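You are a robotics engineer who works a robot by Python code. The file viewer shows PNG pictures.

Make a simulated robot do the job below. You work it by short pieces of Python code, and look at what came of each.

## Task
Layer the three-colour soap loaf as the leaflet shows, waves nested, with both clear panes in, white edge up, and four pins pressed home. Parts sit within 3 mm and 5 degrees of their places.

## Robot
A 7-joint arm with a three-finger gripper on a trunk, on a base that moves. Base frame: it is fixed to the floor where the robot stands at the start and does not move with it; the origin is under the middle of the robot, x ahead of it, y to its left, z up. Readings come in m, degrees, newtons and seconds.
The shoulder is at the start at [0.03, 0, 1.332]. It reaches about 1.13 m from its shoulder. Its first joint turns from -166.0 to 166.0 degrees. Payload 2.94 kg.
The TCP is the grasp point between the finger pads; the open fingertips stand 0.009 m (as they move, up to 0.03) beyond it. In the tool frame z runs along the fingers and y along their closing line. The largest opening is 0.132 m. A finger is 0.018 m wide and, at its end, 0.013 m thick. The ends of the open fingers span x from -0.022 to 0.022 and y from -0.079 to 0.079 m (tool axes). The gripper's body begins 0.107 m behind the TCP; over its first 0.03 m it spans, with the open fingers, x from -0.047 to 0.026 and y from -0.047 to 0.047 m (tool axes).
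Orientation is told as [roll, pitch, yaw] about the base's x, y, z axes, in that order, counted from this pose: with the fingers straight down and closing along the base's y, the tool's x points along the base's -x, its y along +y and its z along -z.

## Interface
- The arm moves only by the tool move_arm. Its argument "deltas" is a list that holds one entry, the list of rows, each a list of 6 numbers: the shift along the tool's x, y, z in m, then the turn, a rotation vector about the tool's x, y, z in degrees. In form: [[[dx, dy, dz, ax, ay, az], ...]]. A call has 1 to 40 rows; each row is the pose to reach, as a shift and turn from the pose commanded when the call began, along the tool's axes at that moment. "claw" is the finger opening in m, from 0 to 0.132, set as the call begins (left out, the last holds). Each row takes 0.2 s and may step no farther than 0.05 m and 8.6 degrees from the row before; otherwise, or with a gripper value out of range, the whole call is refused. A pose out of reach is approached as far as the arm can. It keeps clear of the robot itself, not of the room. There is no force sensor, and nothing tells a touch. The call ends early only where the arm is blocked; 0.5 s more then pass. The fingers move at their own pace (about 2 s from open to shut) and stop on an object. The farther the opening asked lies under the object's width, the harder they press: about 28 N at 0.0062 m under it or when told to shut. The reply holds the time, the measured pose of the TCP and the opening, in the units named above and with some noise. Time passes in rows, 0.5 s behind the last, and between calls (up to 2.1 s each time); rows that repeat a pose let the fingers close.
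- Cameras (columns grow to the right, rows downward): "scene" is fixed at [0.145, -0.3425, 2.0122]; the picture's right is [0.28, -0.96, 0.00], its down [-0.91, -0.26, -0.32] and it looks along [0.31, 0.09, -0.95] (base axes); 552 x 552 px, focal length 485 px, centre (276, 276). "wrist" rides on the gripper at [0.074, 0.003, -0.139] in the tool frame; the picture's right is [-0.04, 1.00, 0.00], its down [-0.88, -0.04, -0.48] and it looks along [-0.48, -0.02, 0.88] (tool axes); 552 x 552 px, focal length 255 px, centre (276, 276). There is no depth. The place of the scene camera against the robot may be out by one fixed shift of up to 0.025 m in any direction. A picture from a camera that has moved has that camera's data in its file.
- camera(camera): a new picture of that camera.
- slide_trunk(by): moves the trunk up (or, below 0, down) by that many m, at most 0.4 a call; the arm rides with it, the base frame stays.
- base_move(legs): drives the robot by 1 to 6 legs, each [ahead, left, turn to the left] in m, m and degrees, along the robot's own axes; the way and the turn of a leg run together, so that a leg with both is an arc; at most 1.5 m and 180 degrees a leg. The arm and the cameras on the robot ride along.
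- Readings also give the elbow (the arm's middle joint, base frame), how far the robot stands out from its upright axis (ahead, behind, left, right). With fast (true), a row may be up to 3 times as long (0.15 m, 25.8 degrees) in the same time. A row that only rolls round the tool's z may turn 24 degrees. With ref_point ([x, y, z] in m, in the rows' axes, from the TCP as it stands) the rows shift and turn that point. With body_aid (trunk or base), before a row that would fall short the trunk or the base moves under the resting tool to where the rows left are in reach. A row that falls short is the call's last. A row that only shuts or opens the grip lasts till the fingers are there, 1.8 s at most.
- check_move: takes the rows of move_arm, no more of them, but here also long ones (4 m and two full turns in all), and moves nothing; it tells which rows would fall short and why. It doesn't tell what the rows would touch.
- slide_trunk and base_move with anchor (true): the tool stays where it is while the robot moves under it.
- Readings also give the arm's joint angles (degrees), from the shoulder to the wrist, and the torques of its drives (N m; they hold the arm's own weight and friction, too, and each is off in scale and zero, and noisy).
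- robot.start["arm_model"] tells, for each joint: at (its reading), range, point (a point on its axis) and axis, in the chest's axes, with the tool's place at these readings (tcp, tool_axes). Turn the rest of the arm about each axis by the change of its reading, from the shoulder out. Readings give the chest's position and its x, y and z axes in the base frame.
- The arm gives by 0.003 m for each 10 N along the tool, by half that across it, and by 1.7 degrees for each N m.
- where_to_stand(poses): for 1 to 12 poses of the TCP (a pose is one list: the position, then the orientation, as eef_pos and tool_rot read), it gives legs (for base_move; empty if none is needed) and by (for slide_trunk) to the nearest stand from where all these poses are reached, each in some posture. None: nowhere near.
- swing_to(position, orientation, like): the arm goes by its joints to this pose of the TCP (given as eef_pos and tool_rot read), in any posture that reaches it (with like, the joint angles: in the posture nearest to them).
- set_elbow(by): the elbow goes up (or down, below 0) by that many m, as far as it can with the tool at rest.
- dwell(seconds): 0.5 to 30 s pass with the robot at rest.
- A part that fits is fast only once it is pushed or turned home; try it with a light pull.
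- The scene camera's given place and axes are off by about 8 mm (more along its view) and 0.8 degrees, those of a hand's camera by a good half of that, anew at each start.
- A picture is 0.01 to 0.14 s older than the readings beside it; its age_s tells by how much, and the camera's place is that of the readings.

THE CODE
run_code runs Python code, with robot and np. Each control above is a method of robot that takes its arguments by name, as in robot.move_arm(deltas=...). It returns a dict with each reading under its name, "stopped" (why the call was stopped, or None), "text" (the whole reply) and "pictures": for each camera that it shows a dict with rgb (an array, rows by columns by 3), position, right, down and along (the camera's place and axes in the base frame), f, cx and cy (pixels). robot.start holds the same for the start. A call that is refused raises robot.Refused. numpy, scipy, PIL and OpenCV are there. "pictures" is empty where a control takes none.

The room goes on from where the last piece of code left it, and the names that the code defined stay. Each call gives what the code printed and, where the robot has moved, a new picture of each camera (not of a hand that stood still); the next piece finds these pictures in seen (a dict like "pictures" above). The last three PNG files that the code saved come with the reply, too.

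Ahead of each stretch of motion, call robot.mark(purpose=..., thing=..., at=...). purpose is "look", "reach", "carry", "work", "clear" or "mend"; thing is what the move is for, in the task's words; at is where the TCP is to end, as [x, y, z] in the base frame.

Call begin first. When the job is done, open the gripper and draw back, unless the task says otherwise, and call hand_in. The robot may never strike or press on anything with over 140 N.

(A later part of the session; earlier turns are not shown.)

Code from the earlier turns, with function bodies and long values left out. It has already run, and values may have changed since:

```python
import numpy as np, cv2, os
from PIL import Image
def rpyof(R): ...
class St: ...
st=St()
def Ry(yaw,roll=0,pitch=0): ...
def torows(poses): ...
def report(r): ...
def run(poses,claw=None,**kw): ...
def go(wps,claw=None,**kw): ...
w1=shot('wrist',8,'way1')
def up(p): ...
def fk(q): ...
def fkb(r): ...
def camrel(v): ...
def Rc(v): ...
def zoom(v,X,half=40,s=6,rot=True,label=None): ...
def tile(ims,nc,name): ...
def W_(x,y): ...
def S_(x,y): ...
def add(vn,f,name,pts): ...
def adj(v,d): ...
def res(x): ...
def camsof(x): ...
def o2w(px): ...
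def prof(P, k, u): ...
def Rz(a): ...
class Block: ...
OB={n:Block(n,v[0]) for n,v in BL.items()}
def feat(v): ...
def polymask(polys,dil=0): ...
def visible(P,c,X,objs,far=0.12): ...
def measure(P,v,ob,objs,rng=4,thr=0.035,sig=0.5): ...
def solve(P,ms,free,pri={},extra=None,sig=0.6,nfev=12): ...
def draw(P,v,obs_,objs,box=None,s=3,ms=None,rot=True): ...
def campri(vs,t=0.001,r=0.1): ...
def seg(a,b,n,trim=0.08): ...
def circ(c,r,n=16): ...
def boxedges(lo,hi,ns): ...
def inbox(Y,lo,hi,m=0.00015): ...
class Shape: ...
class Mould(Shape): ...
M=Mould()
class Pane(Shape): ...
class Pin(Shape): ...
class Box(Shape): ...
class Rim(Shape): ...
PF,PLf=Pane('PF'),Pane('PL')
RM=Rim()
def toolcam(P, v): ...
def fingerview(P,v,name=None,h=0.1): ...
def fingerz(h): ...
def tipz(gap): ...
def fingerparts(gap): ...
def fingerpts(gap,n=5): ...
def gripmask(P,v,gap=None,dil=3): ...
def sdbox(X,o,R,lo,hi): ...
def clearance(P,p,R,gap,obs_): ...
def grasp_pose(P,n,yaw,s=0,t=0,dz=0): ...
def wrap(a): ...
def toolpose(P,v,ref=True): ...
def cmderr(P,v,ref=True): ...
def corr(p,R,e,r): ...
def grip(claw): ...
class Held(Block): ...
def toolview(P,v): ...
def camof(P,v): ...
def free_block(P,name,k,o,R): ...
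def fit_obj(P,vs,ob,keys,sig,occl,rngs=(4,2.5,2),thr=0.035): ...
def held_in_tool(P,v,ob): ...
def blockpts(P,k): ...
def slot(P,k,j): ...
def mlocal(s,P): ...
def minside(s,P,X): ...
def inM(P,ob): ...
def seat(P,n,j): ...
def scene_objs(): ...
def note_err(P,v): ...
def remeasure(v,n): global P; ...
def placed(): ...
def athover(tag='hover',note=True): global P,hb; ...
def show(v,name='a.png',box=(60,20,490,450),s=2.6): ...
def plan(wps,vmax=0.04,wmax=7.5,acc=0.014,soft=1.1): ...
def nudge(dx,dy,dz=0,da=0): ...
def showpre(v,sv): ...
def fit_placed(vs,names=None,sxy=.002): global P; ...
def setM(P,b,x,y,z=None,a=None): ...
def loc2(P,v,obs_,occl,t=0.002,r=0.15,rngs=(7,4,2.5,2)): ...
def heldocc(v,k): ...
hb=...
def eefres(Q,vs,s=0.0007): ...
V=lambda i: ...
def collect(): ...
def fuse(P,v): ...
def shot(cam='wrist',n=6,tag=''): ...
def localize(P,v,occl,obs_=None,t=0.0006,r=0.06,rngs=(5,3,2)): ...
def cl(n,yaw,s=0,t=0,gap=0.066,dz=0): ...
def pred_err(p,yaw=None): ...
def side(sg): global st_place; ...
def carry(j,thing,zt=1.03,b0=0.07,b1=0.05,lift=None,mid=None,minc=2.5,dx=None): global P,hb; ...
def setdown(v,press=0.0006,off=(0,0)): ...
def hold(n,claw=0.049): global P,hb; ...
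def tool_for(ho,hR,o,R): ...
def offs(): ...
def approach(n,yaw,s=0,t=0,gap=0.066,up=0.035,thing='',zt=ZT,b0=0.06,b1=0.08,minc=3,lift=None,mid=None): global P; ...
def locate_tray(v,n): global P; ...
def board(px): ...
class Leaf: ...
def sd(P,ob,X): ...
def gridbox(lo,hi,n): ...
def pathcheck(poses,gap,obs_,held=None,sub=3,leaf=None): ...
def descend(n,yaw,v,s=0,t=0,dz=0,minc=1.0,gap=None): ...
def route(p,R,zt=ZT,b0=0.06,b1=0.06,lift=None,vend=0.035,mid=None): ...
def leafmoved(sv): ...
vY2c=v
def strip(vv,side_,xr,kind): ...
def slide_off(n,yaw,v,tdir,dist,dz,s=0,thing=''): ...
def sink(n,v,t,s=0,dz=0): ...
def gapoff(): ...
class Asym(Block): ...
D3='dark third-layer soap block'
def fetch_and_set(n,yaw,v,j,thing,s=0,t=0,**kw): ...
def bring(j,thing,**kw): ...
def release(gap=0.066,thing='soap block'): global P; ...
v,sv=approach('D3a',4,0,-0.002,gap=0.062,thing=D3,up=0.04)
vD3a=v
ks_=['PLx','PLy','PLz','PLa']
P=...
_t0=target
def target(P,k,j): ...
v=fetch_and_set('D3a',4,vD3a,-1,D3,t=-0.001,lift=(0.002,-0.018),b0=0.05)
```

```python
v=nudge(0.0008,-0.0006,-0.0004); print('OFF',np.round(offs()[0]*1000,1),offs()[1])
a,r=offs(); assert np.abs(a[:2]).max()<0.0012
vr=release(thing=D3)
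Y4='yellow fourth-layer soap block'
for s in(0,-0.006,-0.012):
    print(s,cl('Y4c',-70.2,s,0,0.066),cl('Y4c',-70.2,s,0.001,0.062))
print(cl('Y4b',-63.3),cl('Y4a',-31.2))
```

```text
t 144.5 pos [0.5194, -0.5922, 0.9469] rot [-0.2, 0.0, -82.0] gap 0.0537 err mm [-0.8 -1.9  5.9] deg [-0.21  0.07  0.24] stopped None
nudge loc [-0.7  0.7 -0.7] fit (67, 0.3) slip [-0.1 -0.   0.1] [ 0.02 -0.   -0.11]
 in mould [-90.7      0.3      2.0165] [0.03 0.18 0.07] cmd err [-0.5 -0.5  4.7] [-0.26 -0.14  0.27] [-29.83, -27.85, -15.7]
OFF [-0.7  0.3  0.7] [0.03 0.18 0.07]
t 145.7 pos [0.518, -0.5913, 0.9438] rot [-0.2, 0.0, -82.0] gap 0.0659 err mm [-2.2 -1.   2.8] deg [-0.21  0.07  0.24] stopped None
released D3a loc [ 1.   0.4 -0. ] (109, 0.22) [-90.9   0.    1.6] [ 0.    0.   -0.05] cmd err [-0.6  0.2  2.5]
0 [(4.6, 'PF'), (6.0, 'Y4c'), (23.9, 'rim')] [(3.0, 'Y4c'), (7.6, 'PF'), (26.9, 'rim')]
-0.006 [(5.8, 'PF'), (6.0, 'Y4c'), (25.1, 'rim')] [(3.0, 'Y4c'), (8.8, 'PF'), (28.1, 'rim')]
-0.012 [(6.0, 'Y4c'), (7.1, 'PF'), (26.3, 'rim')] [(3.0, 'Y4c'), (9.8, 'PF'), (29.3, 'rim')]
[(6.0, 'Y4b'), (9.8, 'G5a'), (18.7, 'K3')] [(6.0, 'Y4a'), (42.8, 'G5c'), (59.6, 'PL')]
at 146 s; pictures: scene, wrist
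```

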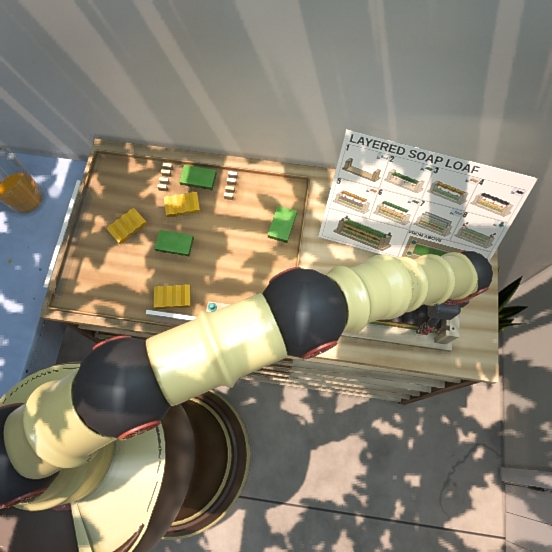

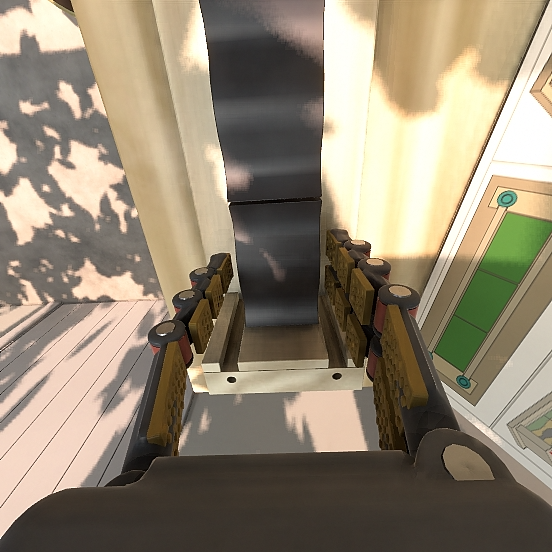

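```python
v,sv=approach('Y4c',-70.2,-0.006,0.003,gap=0.062,thing=Y4,up=0.04,minc=5)
locate_tray(v,'Y4c'); vY4c=v
def refit_pane(pn,vs,keys='xyza'):
    global P
    pn.full=False; ks_=[pn.name+k for k in keys]; old=np.array([P[k] for k in ks_])
    for rng in(6,3,2):
        ms=[m for x in vs for m in [measure(P,x,pn,[pn],rng,thr=0.03)] if m]
        P=solve(P,ms,ks_,{k:(P[k],0.003 if k[-1]!='a' else 0.03) for k in ks_},nfev=6)
    print(pn.name,'shift',np.round((np.array([P[k] for k in ks_])-old)*1000,1))
refit_pane(PF,[v,w1,V(14)])
showpre(v,sv); print(cl('Y4c',np.degrees(P['Y4ca'])-180,-0.006,0.001,0.062),leafmoved(sv))
```

```text
leaflet clearance (110.7, 'leaflet', 0)
21 [(5.9, 'D3am', 0), (6.8, 'Y2am', 0), (8.6, 'PF', 18), (19.9, 'G1bm', 0)]
t 150.9 pos [0.411, -0.0029, 0.9424] rot [-0.1, 0.1, -70.4] gap 0.0616 err mm [-1.9  0.6  1.4] deg [-0.27  0.02 -0.08] stopped None
loc [0.2 0.3 0.2]
Y4c shift mm [0.1 0.3] deg 0.19 fit (123, 0.4) cmd err [-0.9  1.4  1.7] [-0.17 -0.21 -0.08]
PF shift [-0.1  0.2 -0.2  1.1]
[(3.0, 'Y4c'), (9.1, 'PF'), (28.2, 'rim')] (array([ 0., -0.]), array([0.01, 0.  ]))
at 151 s; pictures: scene, wrist, a.png, b.png
```

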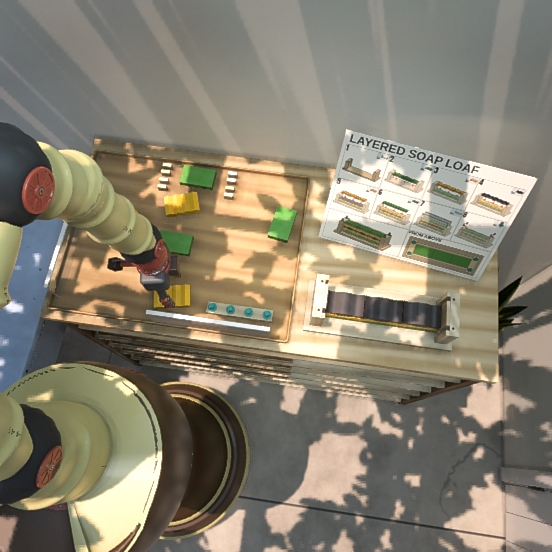

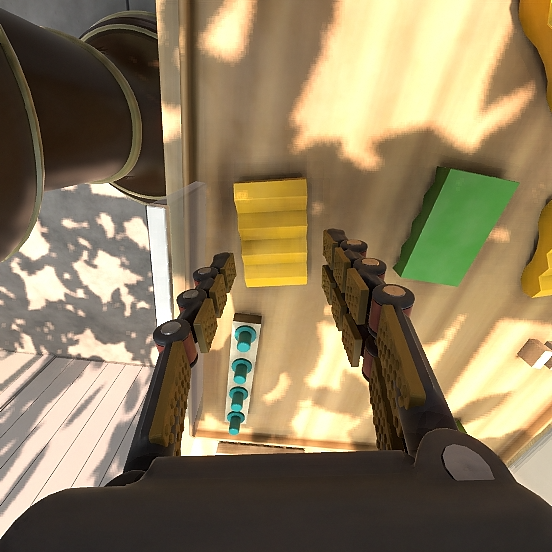

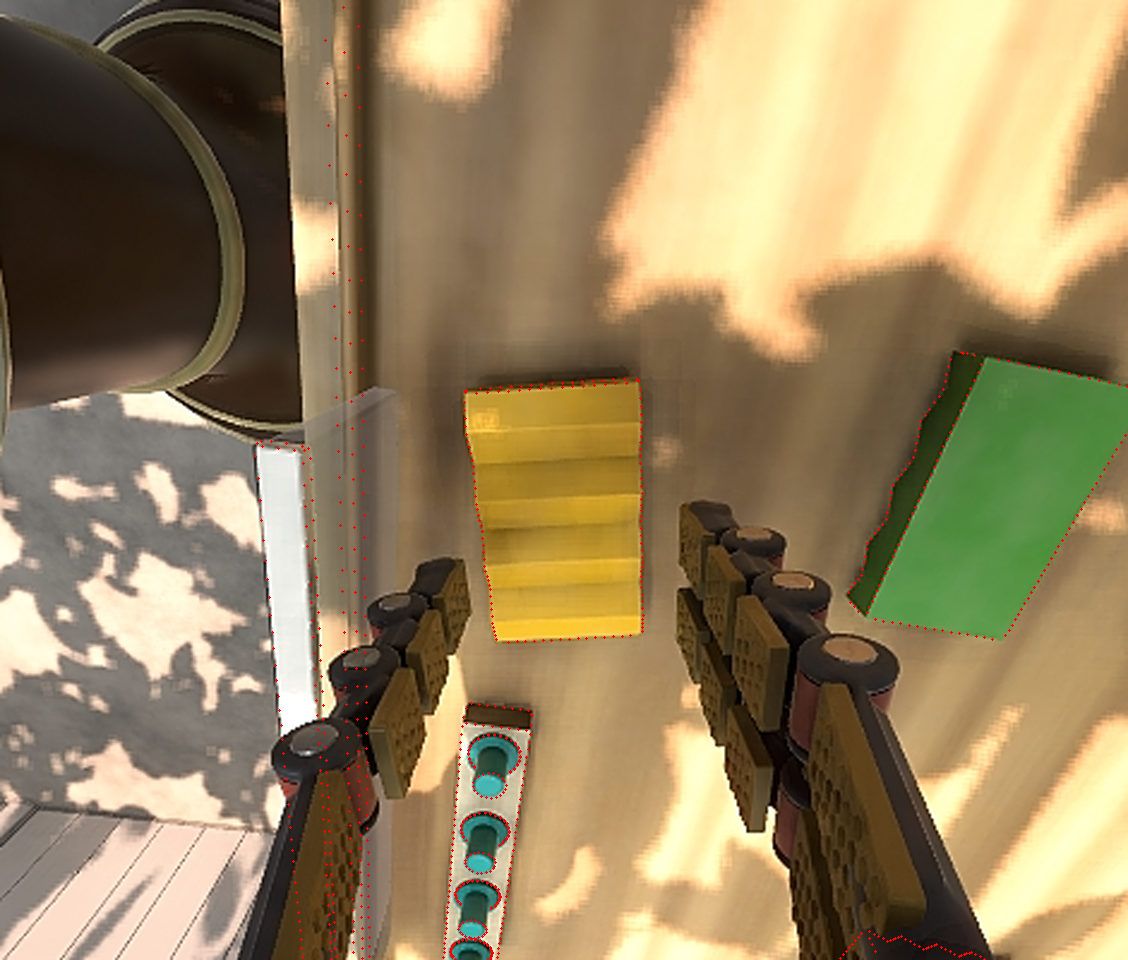

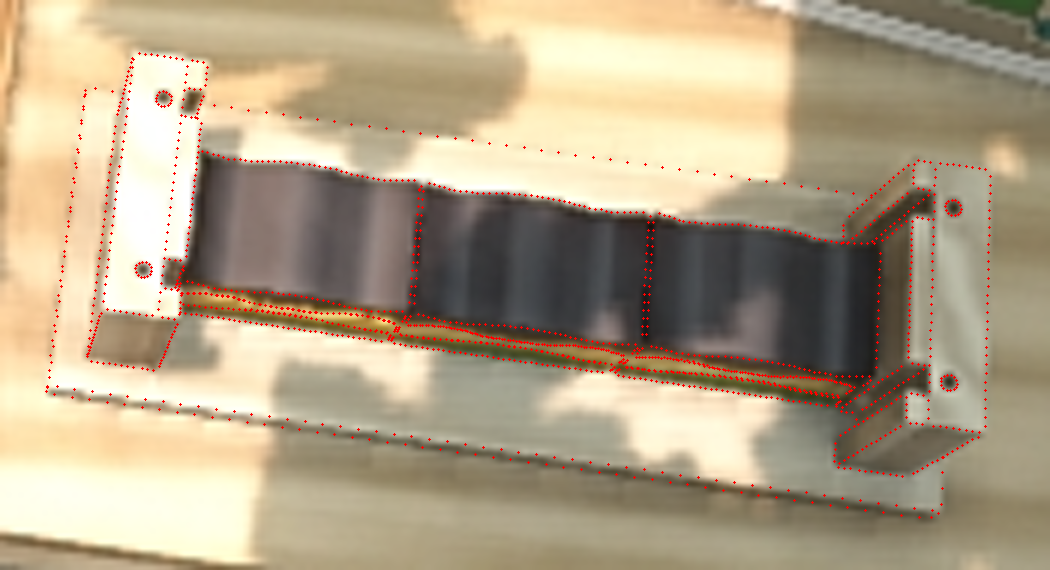

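```python
v=fetch_and_set('Y4c',-70.2,vY4c,1,Y4,s=-0.003,t=0.0005,lift=(0.018,0.003),b0=0.06)
```

```text
[(3.5, 'Y4c'), (8.0, 'PF'), (27.1, 'rim')]
t 152.4 pos [0.4079, -0.003, 0.9013] rot [-0.1, 0.1, -69.9] gap 0.0616 err mm [-1.2 -0.8  0.1] deg [-0.16 -0.05  0.05] stopped None
off target mm [-0.2 -1.9 -0.7]
t 153.9 pos [0.4074, -0.0029, 0.9008] rot [-0.2, 0.1, -70.0] gap 0.0539 err mm [-1.7 -0.7 -0.4] deg [-0.2   0.04 -0.05] stopped None
held (81, 0.33) [ 4.2 -0.3 30. ] [-0.08 -0.    0.4 ] moved [-0.5  0.1  0. ] err [-1.2  0.   0.7]
leaflet clearance (150.5, 'leaflet', 17)
18 [(6.4, 'mould', 14), (9.5, 'D3bm', 17), (9.8, 'D3cm', 17), (12.0, 'PF', 0)]
t 158.4 pos [0.4951, -0.4201, 0.9716] rot [-0.1, 0.2, -82.3] gap 0.0539 err mm [-1.7 -0.2  1.2] deg [ 0.    0.05 -0.07] stopped None
hover loc [ 0.3 -0.1 -0. ] fit (82, 0.37) slip [-0.7 -0.1  0.1] [-0.01  0.    0.26]
 in mould [85.1    -0.7    12.4224] [-0.08 -0.01 -0.33] cmd err [-0.7  0.5  1.2] [-0.03 -0.2  -0.05] [-26.97, -26.81, -12.62]
t 159.3 pos [0.4931, -0.4143, 0.9629] rot [0.0, 0.2, -81.8] gap 0.0539 err mm [-1.9  0.4  4.5] deg [ 0.05 -0.11  0.13] stopped None
set loc [-0.1  0.1 -0.5] fit (50, 0.27) slip [-0.6 -0.1  0.1] [-0.01 -0.01  0.27]
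 in mould [90.8     0.6     3.4224] [-0.   -0.03  0.16] cmd err [-0.9  0.7  4.1] [ 0.03 -0.17  0.15] [-23.41, -23.59, -11.02]
OFF [0.5 0.6 1.8] [-0.   -0.03  0.16]
at 159 s; pictures: scene, wrist, a.png, b.png
```

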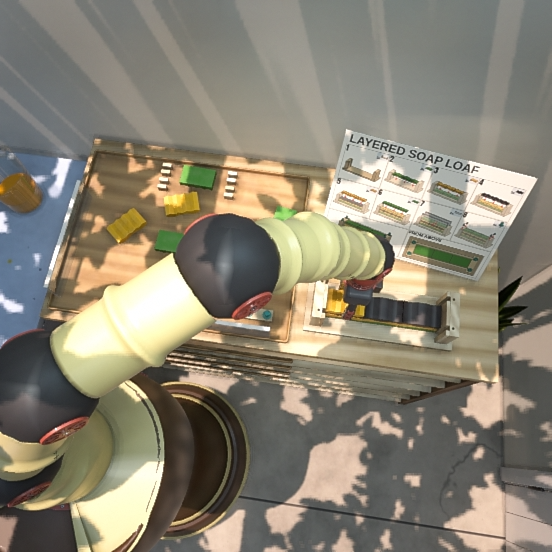

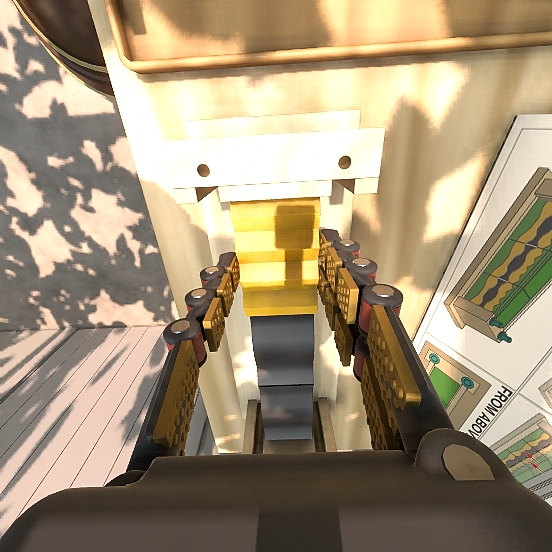

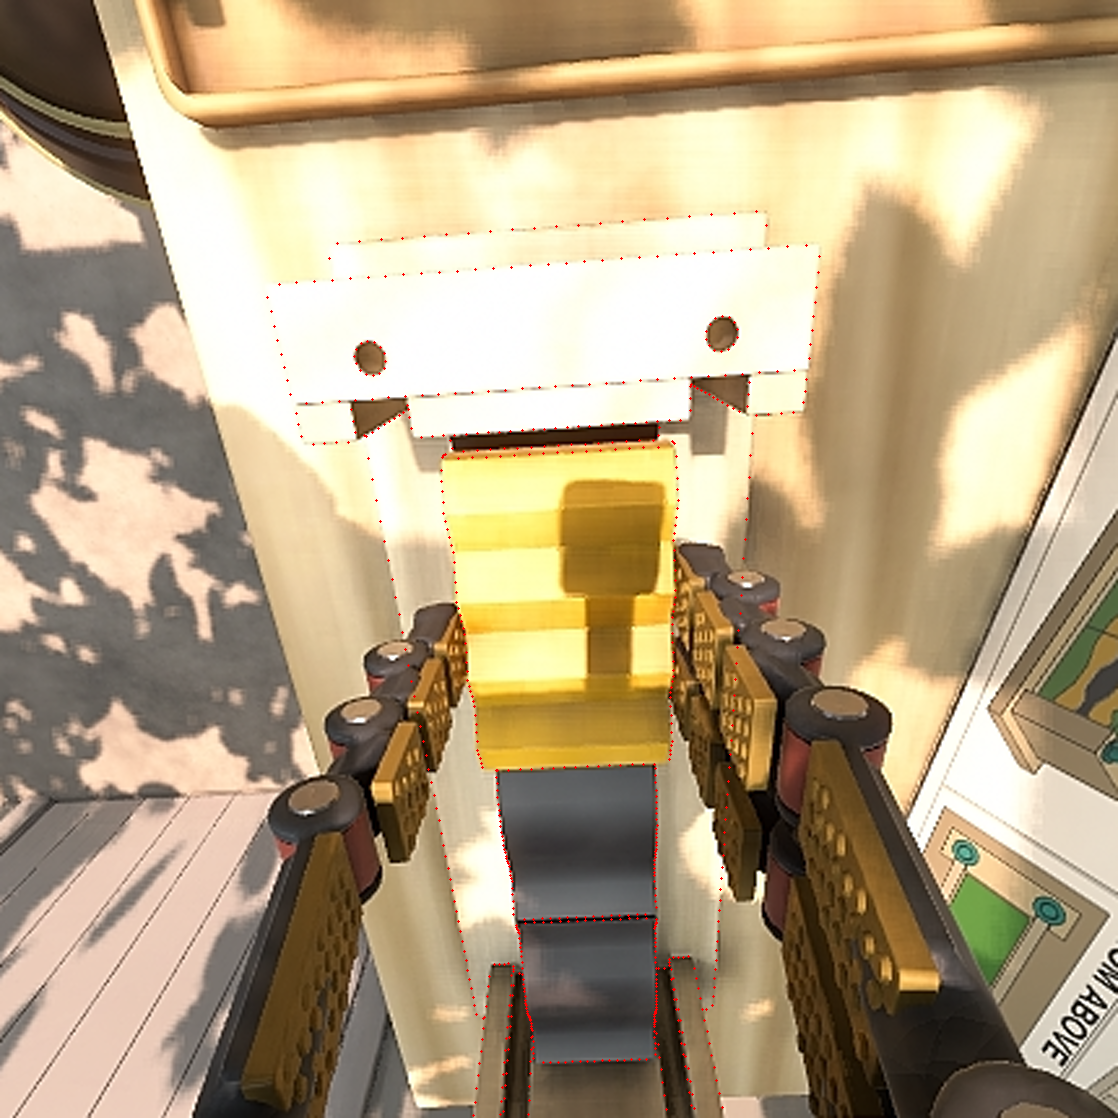

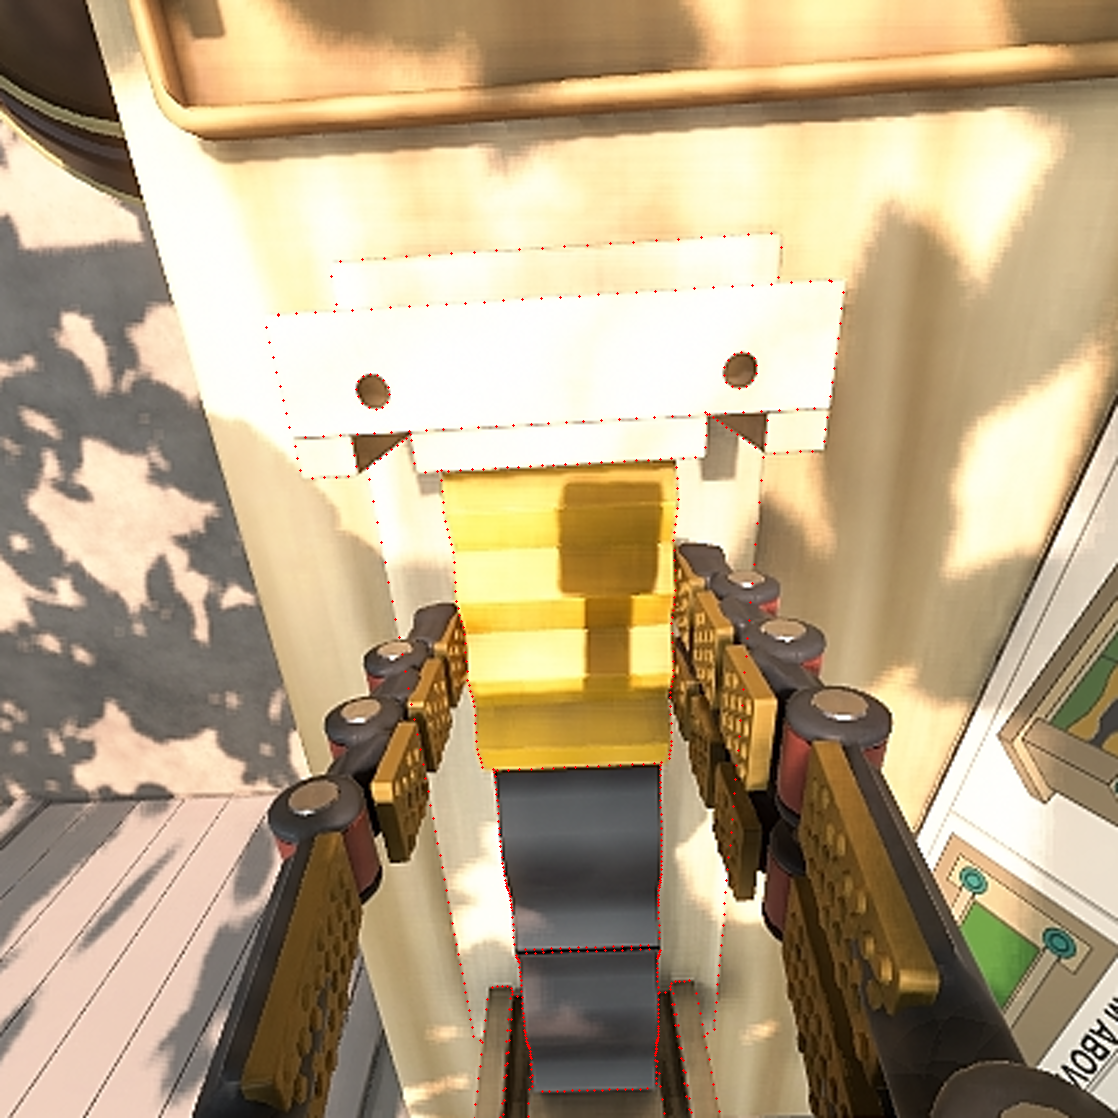

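```python
vr=release(thing=Y4); show(vr,'c.png',(150,100,420,450),3.4)
v,sv=approach('Y4b',-63.3,0,gap=0.066,thing=Y4)
locate_tray(v,'Y4b'); showpre(v,sv)
```

```text
t 160.2 pos [0.4922, -0.4144, 0.9607] rot [-0.1, 0.2, -81.8] gap 0.0655 err mm [-2.8  0.3  2.3] deg [ 0.04 -0.01  0.13] stopped None
released Y4c loc [ 0.3 -0.3 -0.5] (93, 0.28) [90.   0.6  2.5] [0.   0.   0.02] cmd err [-1.3  0.3  2. ]
leaflet clearance (134.2, 'leaflet', 6)
19 [(5.9, 'Y4cm', 1), (6.6, 'D3cm', 0), (20.5, 'Y2cm', 0), (20.8, 'mould', 2)]
t 164.5 pos [0.6523, 0.0682, 0.9355] rot [0.0, 0.2, -63.6] gap 0.0655 err mm [-3.   2.9 -0. ] deg [-0.02 -0.14 -0.31] stopped None
loc [0.2 0.1 0.1]
Y4b shift mm [0.1 0.1] deg 0.01 fit (123, 0.36) cmd err [-1.6  3.   1. ] [-0.1  -0.23 -0.27]
at 164 s; pictures: scene, wrist, c.png, a.png, b.png
```

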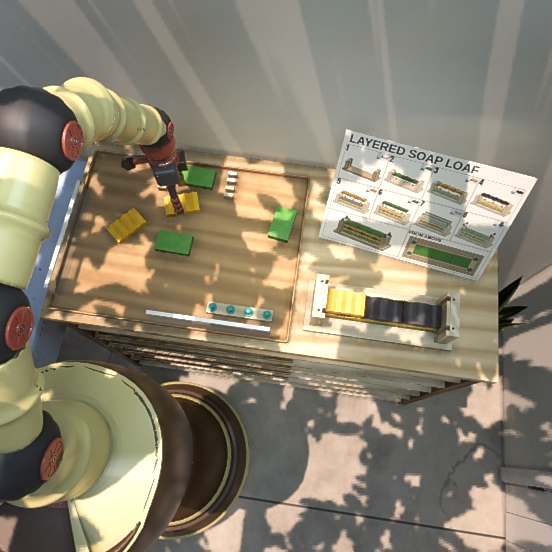

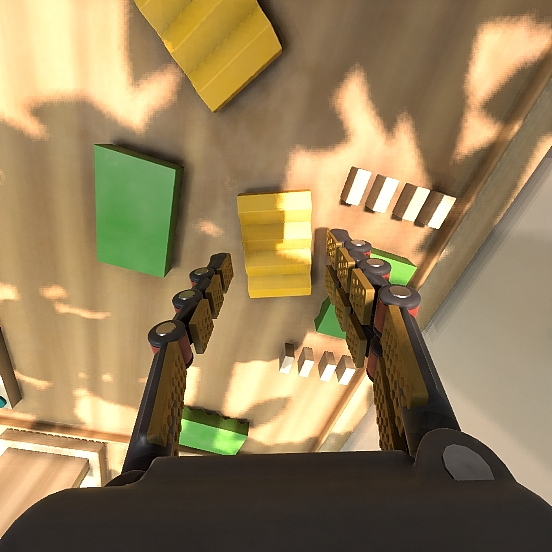

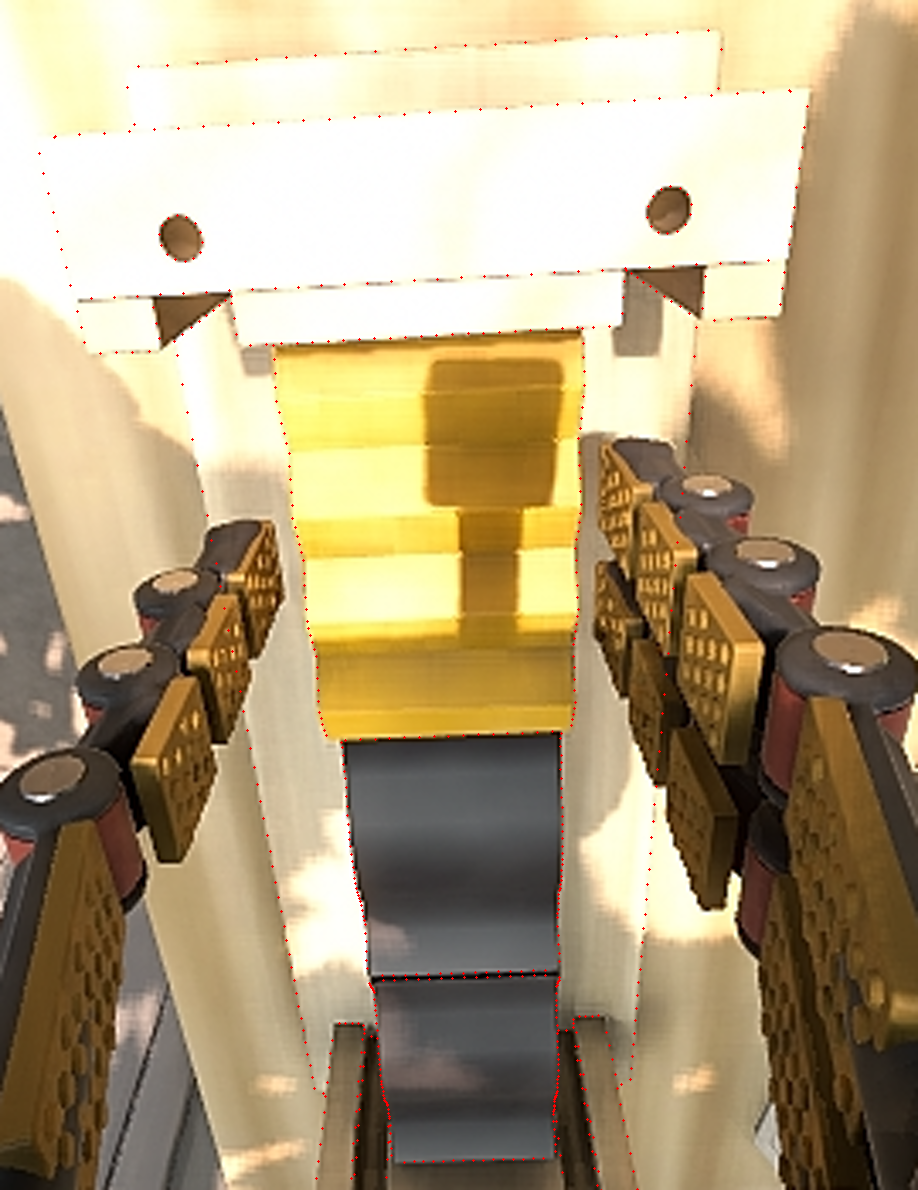

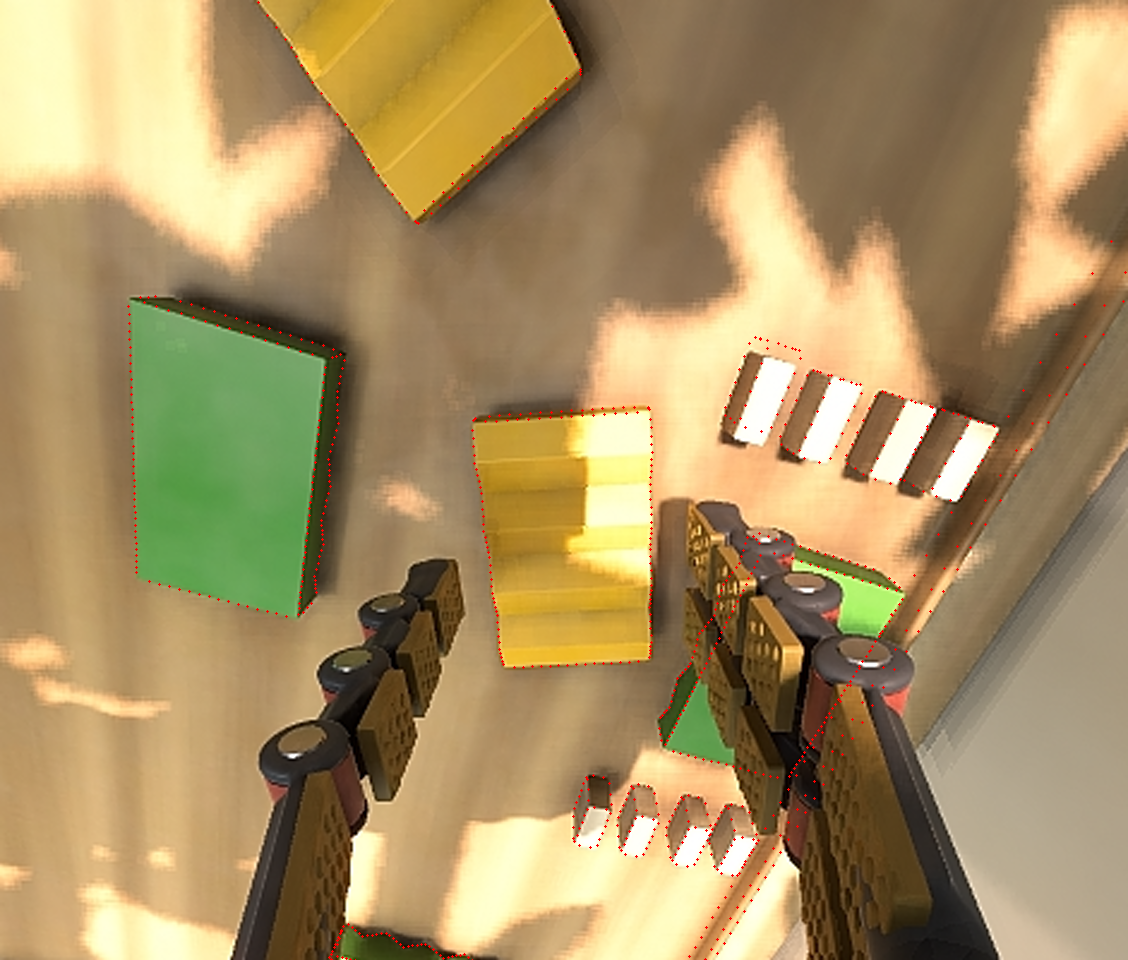

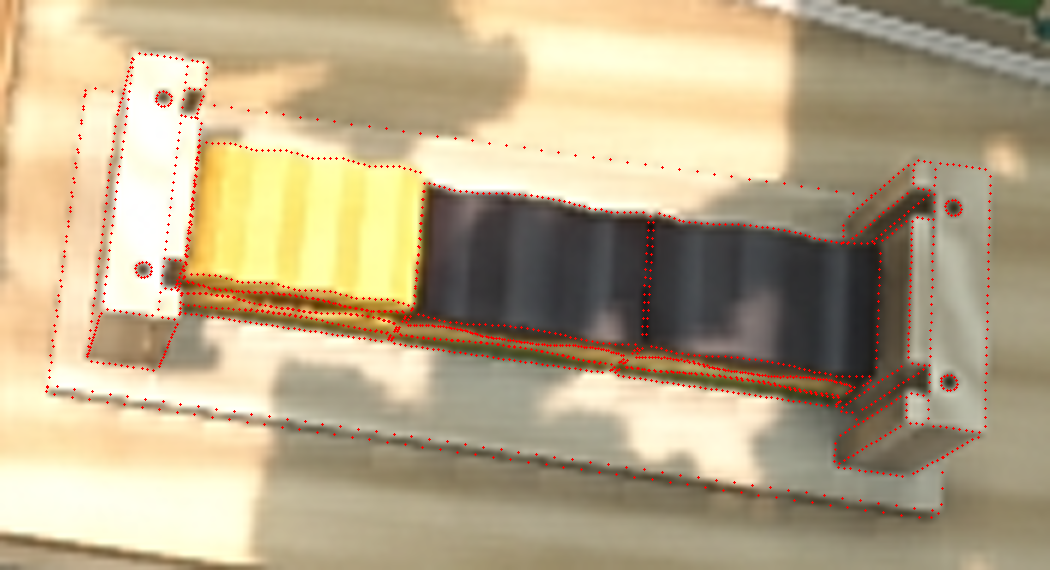

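```python
def target(P,k,j):
    o,R=_t0(P,k,j); return o+[0,0,{3:0.001,4:0.0011}.get(k,0.0006)],R
P['K3y']-=0.003
def bring(j,thing,**kw):
    v=carry(j,thing,zt=1.04,**kw)
    a,r=offs(); assert abs(a[1])<0.003 and np.abs(r).max()<2,(a,r)
    v=setdown(v,press=0.0008,off=(gapoff() if st.last_in_row else 0,0.0003)); show(v,'b.png'); print('OFF',np.round(offs()[0]*1000,1),offs()[1])
    return v
v=fetch_and_set('Y4b',-63.3,v,0,Y4,s=0.001)
```

```text
[(6.0, 'Y4b'), (10.0, 'G5a'), (14.8, 'K3')]
t 166.4 pos [0.653, 0.0634, 0.9023] rot [-0.2, 0.1, -63.1] gap 0.0655 err mm [-1.6 -0.8  0.6] deg [-0.13 -0.01  0.05] stopped None
off target mm [ 0.1 -3.1  0.3]
t 167.8 pos [0.6537, 0.0659, 0.9019] rot [-0.3, 0.0, -63.1] gap 0.0531 err mm [-0.9  1.7  0.2] deg [-0.26  0.04  0.05] stopped None
held (85, 0.41) [ 0.4 -0.1 31.5] [ 0.02 -0.08  0.84] moved [ 0.2 -0.4 -0.3] err [-0.8  0.9  1.5]
leaflet clearance (124.2, 'leaflet', 11)
22 [(6.0, 'Y4cm', 21), (10.9, 'D3am', 21), (10.9, 'D3bm', 21), (14.6, 'D3cm', 21)]
t 173.4 pos [0.5074, -0.5032, 0.975] rot [-0.4, 0.0, -82.6] gap 0.0531 err mm [-0.8  1.4  2.2] deg [-0.15  0.13 -0.06] stopped None
hover loc [-0.3 -0.4  0.2] fit (84, 0.28) slip [ 0.1 -0.2  0.1] [-0.01 -0.02  0.55]
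 in mould [-2.6     0.5    14.5224] [ 0.05  0.11 -0.57] cmd err [-1.3  1.5  2.4] [-0.22 -0.06  0.05] [-28.96, -28.1, -14.35]
t 174.3 pos [0.506, -0.501, 0.964] rot [0.0, 0.3, -82.0] gap 0.0539 err mm [-1.9  0.7  3.9] deg [ 0.13 -0.18 -0.03] stopped None
set loc [-0.1 -0.5 -0.1] fit (84, 0.31) slip [ 0.2 -0.2  0. ] [-0.01 -0.01  0.57]
 in mould [-0.4     0.      3.6224] [-0.38 -0.16 -0.13] cmd err [-1.   0.5  4.1] [ 0.04 -0.4  -0.04] [-27.35, -26.57, -13.56]
OFF [-0.3  0.   1. ] [-0.38 -0.16 -0.13]
at 174 s; pictures: scene, wrist, b.png
```

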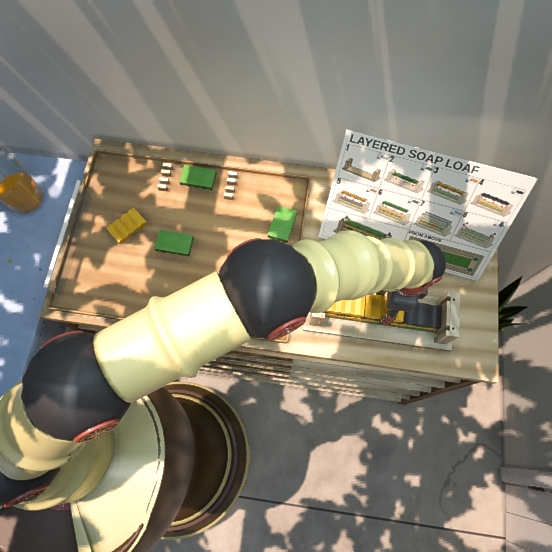

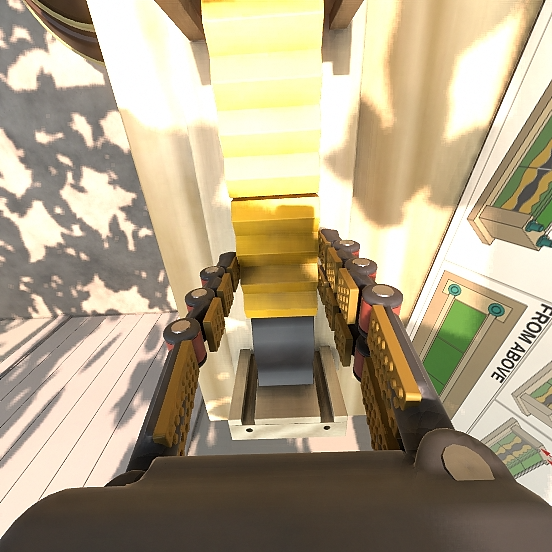

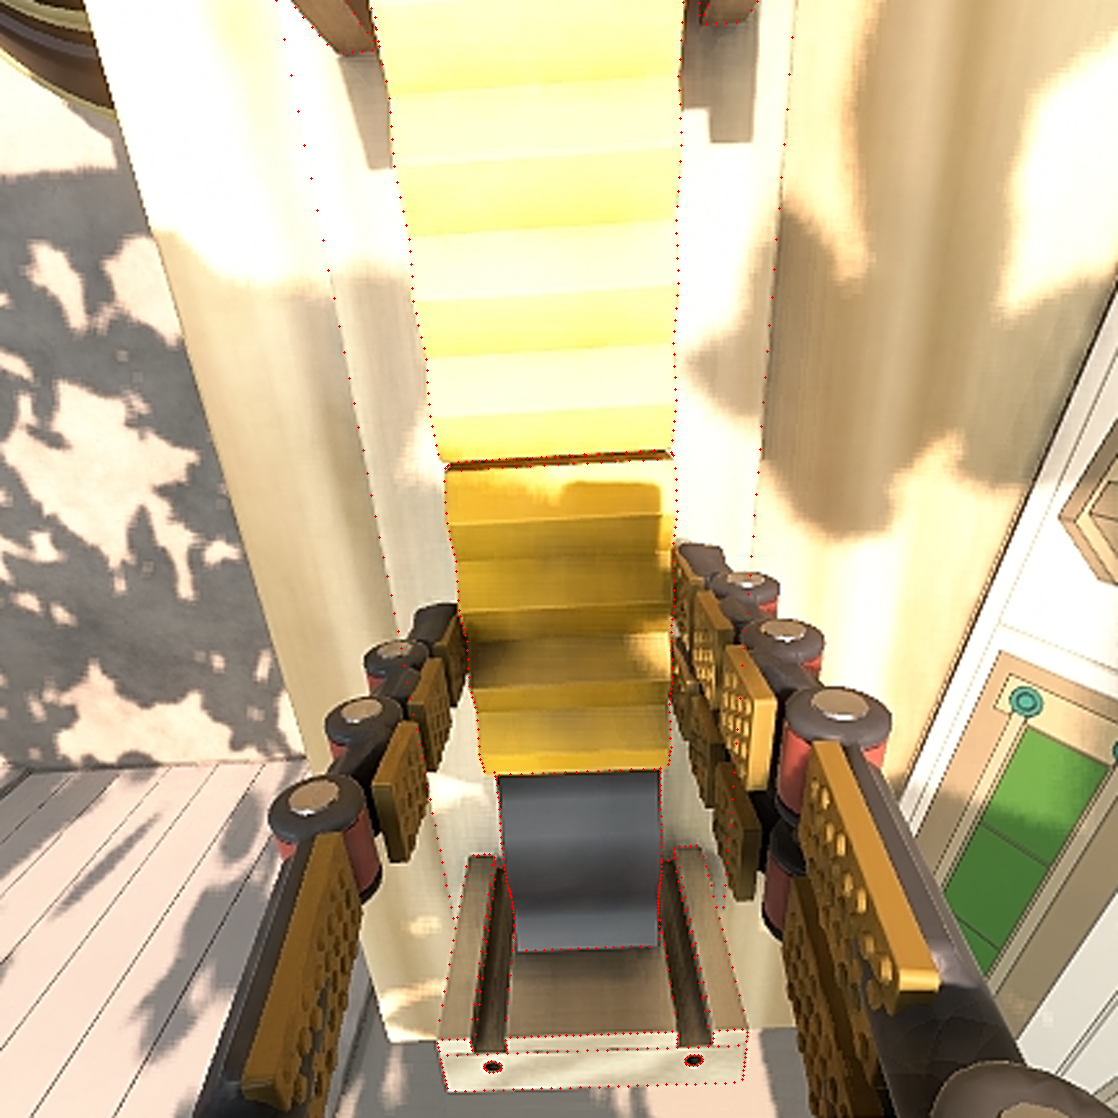

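```python
vr=release(thing=Y4)
v,sv=approach('Y4a',-31.2,0,gap=0.066,thing=Y4)
d=locate_tray(v,'Y4a'); showpre(v,sv); print(leafmoved(sv))
```

```text
t 175.3 pos [0.5052, -0.5016, 0.9626] rot [0.0, 0.4, -82.0] gap 0.0655 err mm [-2.7  0.1  2.5] deg [ 0.23 -0.17 -0.03] stopped None
released Y4b loc [-0.1 -0.5 -0. ] (120, 0.27) [-0.3  0.5  3. ] [ 0.    0.   -0.17] cmd err [-2.   0.3  2.3]
leaflet clearance (131.6, 'leaflet', 0)
23 [(5.5, 'Y4bm', 0), (8.0, 'D3bm', 0), (23.0, 'Y2bm', 0), (23.8, 'Y4a', 22)]
t 180.9 pos [0.5524, 0.1824, 0.9372] rot [-0.2, 0.1, -31.4] gap 0.0655 err mm [-3.3  1.1  0.6] deg [-0.25  0.   -0.13] stopped None
loc [ 0.3 -0.   0.1]
Y4a shift mm [ 0.  -0.1] deg -0.1 fit (123, 0.34) cmd err [-2.6  1.6  0.8] [-0.17 -0.25 -0.07]
(array([-0.,  0.]), array([ 0., -0.]))
at 181 s; pictures: scene, wrist, a.png, b.png
```

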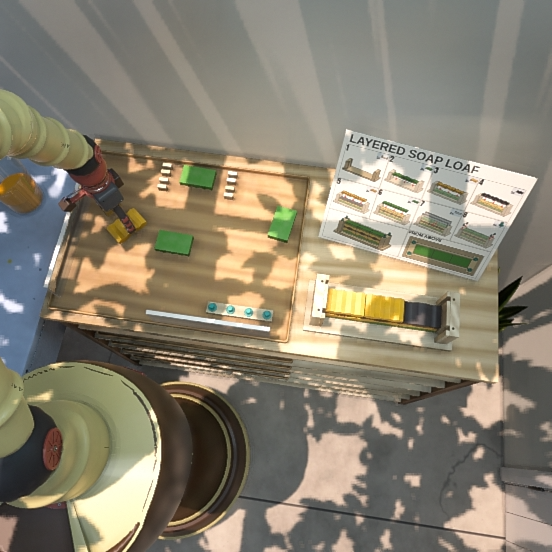

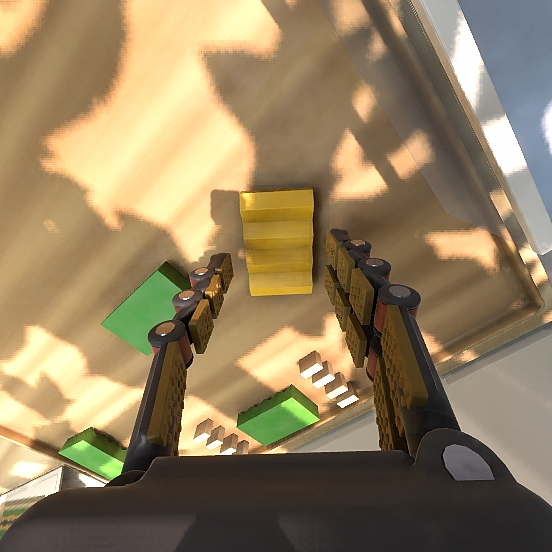

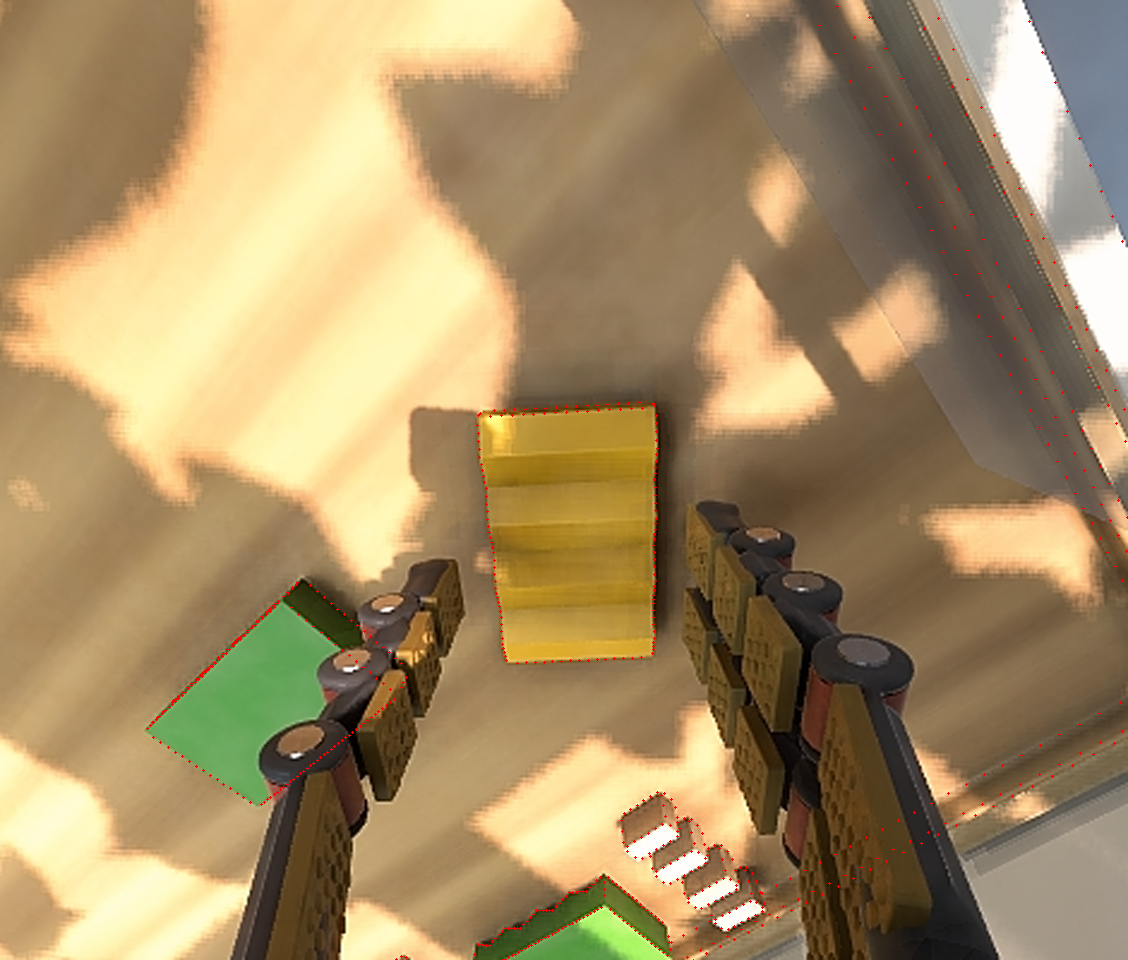

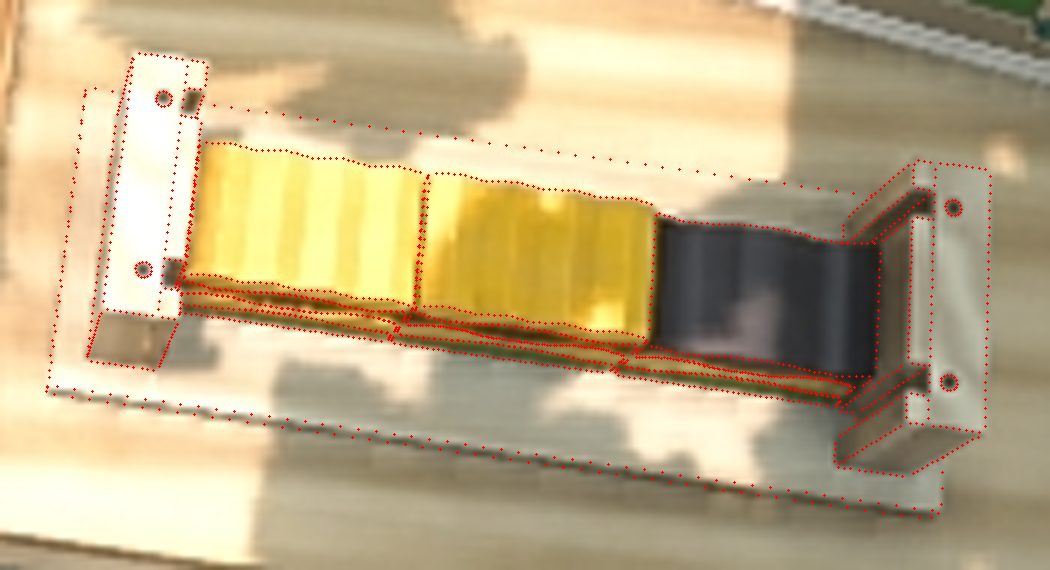

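```python
v=fetch_and_set('Y4a',-31.2,v,-1,Y4)
```

```text
[(6.0, 'Y4a'), (42.8, 'G5c'), (59.7, 'PL')]
t 182.4 pos [0.5541, 0.1805, 0.9011] rot [-0.2, 0.1, -31.4] gap 0.0655 err mm [-2.4 -0.2 -1. ] deg [-0.28 -0.04  0.03] stopped None
off target mm [-0.  -1.6 -0.9]
t 184.3 pos [0.5545, 0.1819, 0.9019] rot [-0.4, 0.1, -31.4] gap 0.0537 err mm [-2.   1.2 -0.2] deg [-0.45  0.06  0.03] stopped None
held (85, 0.44) [ 0.9 -0.3 30.6] [-0.02 -0.07  0.43] moved [ 0.5  0.2 -0.2] err [-0.8  1.4  0.3]
leaflet clearance (132.2, 'leaflet', 24)
25 [(4.6, 'mould', 24), (7.7, 'Y4bm', 24), (17.2, 'D3bm', 24), (17.9, 'D3am', 24)]
t 190.4 pos [0.5186, -0.5882, 0.9813] rot [-0.3, -0.1, -82.2] gap 0.0537 err mm [-1.6 -0.1  3.1] deg [-0.31 -0.05  0.2 ] stopped None
hover loc [ 0.  -0.2 -0.8] fit (84, 0.28) slip [ 0.2 -0.3  0. ] [ 0.   -0.    0.42]
 in mould [-87.1      0.1     21.7224] [-0.2   0.21 -0.31] cmd err [-0.8  0.7  3.2] [-0.3  -0.28  0.23] [-31.63, -30.08, -16.51]
t 191.6 pos [0.5186, -0.5911, 0.9625] rot [-0.3, 0.0, -82.2] gap 0.0537 err mm [-2.   0.5  3.9] deg [-0.31 -0.12 -0.15] stopped None
set loc [0.4 0.5 0.1] fit (84, 0.27) slip [ 0.2 -0.3  0. ] [0.01 0.02 0.41]
 in mould [-90.7      0.2      3.1224] [-0.16  0.01 -0.34] cmd err [-0.8  0.6  4.2] [-0.23 -0.3  -0.16] [-30.64, -28.4, -15.53]
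OFF [-0.   0.2  0.4] [-0.16  0.01 -0.34]
at 192 s; pictures: scene, wrist, b.png
```

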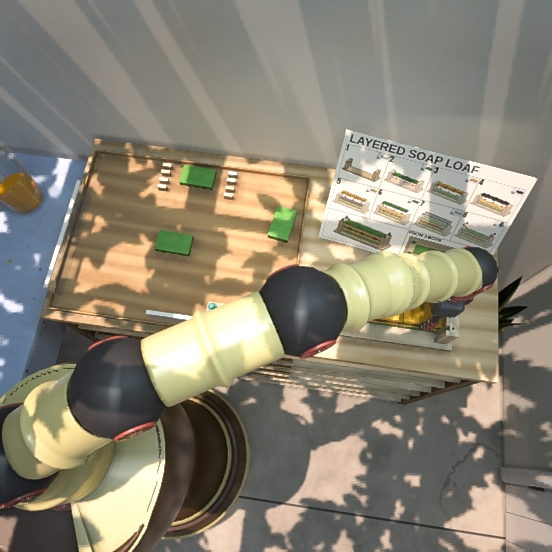

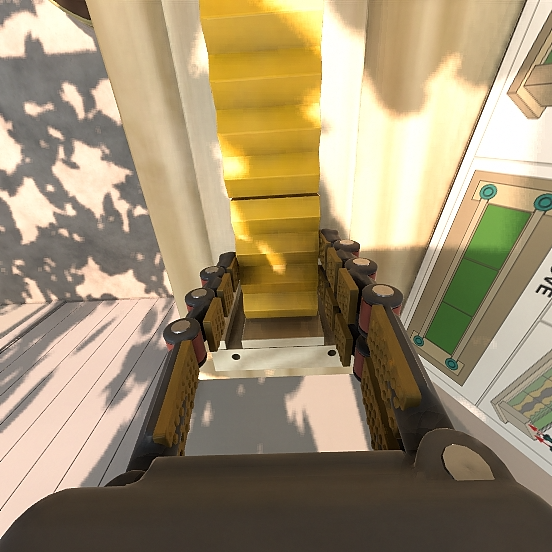

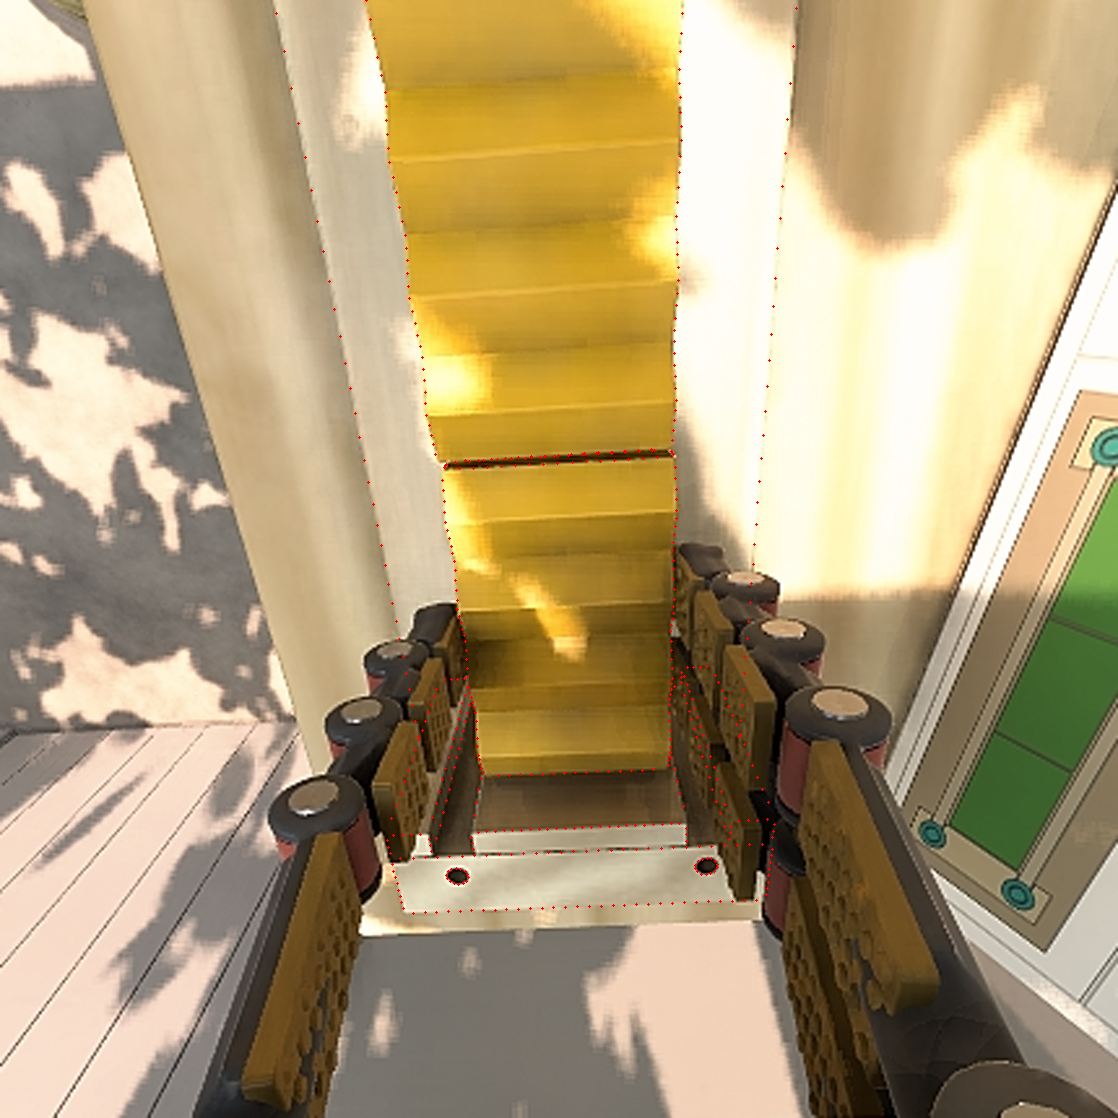

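```python
vr=release(thing=Y4)
G5='green top-layer soap block'
print(cl('G5b',-0.9,0.002,0.0005))
v,sv=approach('G5b',-0.9,0.002,gap=0.066,thing=G5,mid=(0.54,-0.27,-30))
d=locate_tray(v,'G5b'); showpre(v,sv); print(leafmoved(sv))
```

```text
t 192.6 pos [0.5191, -0.591, 0.9628] rot [-0.3, 0.1, -82.1] gap 0.0657 err mm [-1.5  0.6  4.2] deg [-0.21 -0.11 -0.05] stopped None
released Y4a loc [ 0.4 -0.  -0.2] (124, 0.27) [-90.7   0.2   3. ] [ 0.    0.   -0.25] cmd err [-0.5  0.7  3. ]
[(5.0, 'rim'), (5.5, 'G5b'), (96.7, 'K7')]
leaflet clearance (50.4, 'leaflet', 17)
18 [(5.5, 'Y4am', 0), (7.5, 'D3am', 0), (21.0, 'mould', 0), (22.0, 'Y2am', 0)]
t 196.4 pos [0.6711, -0.2076, 0.9337] rot [0.0, 0.2, -1.1] gap 0.0657 err mm [-2.8 -1.1  1.3] deg [-0.15  0.22 -0.11] stopped None
loc [-0.1 -0.  -0. ]
G5b shift mm [-0.1  0.1] deg -0.02 fit (123, 0.19) cmd err [-1.9  0.6  1.9] [0.16 0.13 0.07]
(array([-0.01,  0.01]), array([ 0.01, -0.  ]))
at 196 s; pictures: scene, wrist, a.png, b.png
```

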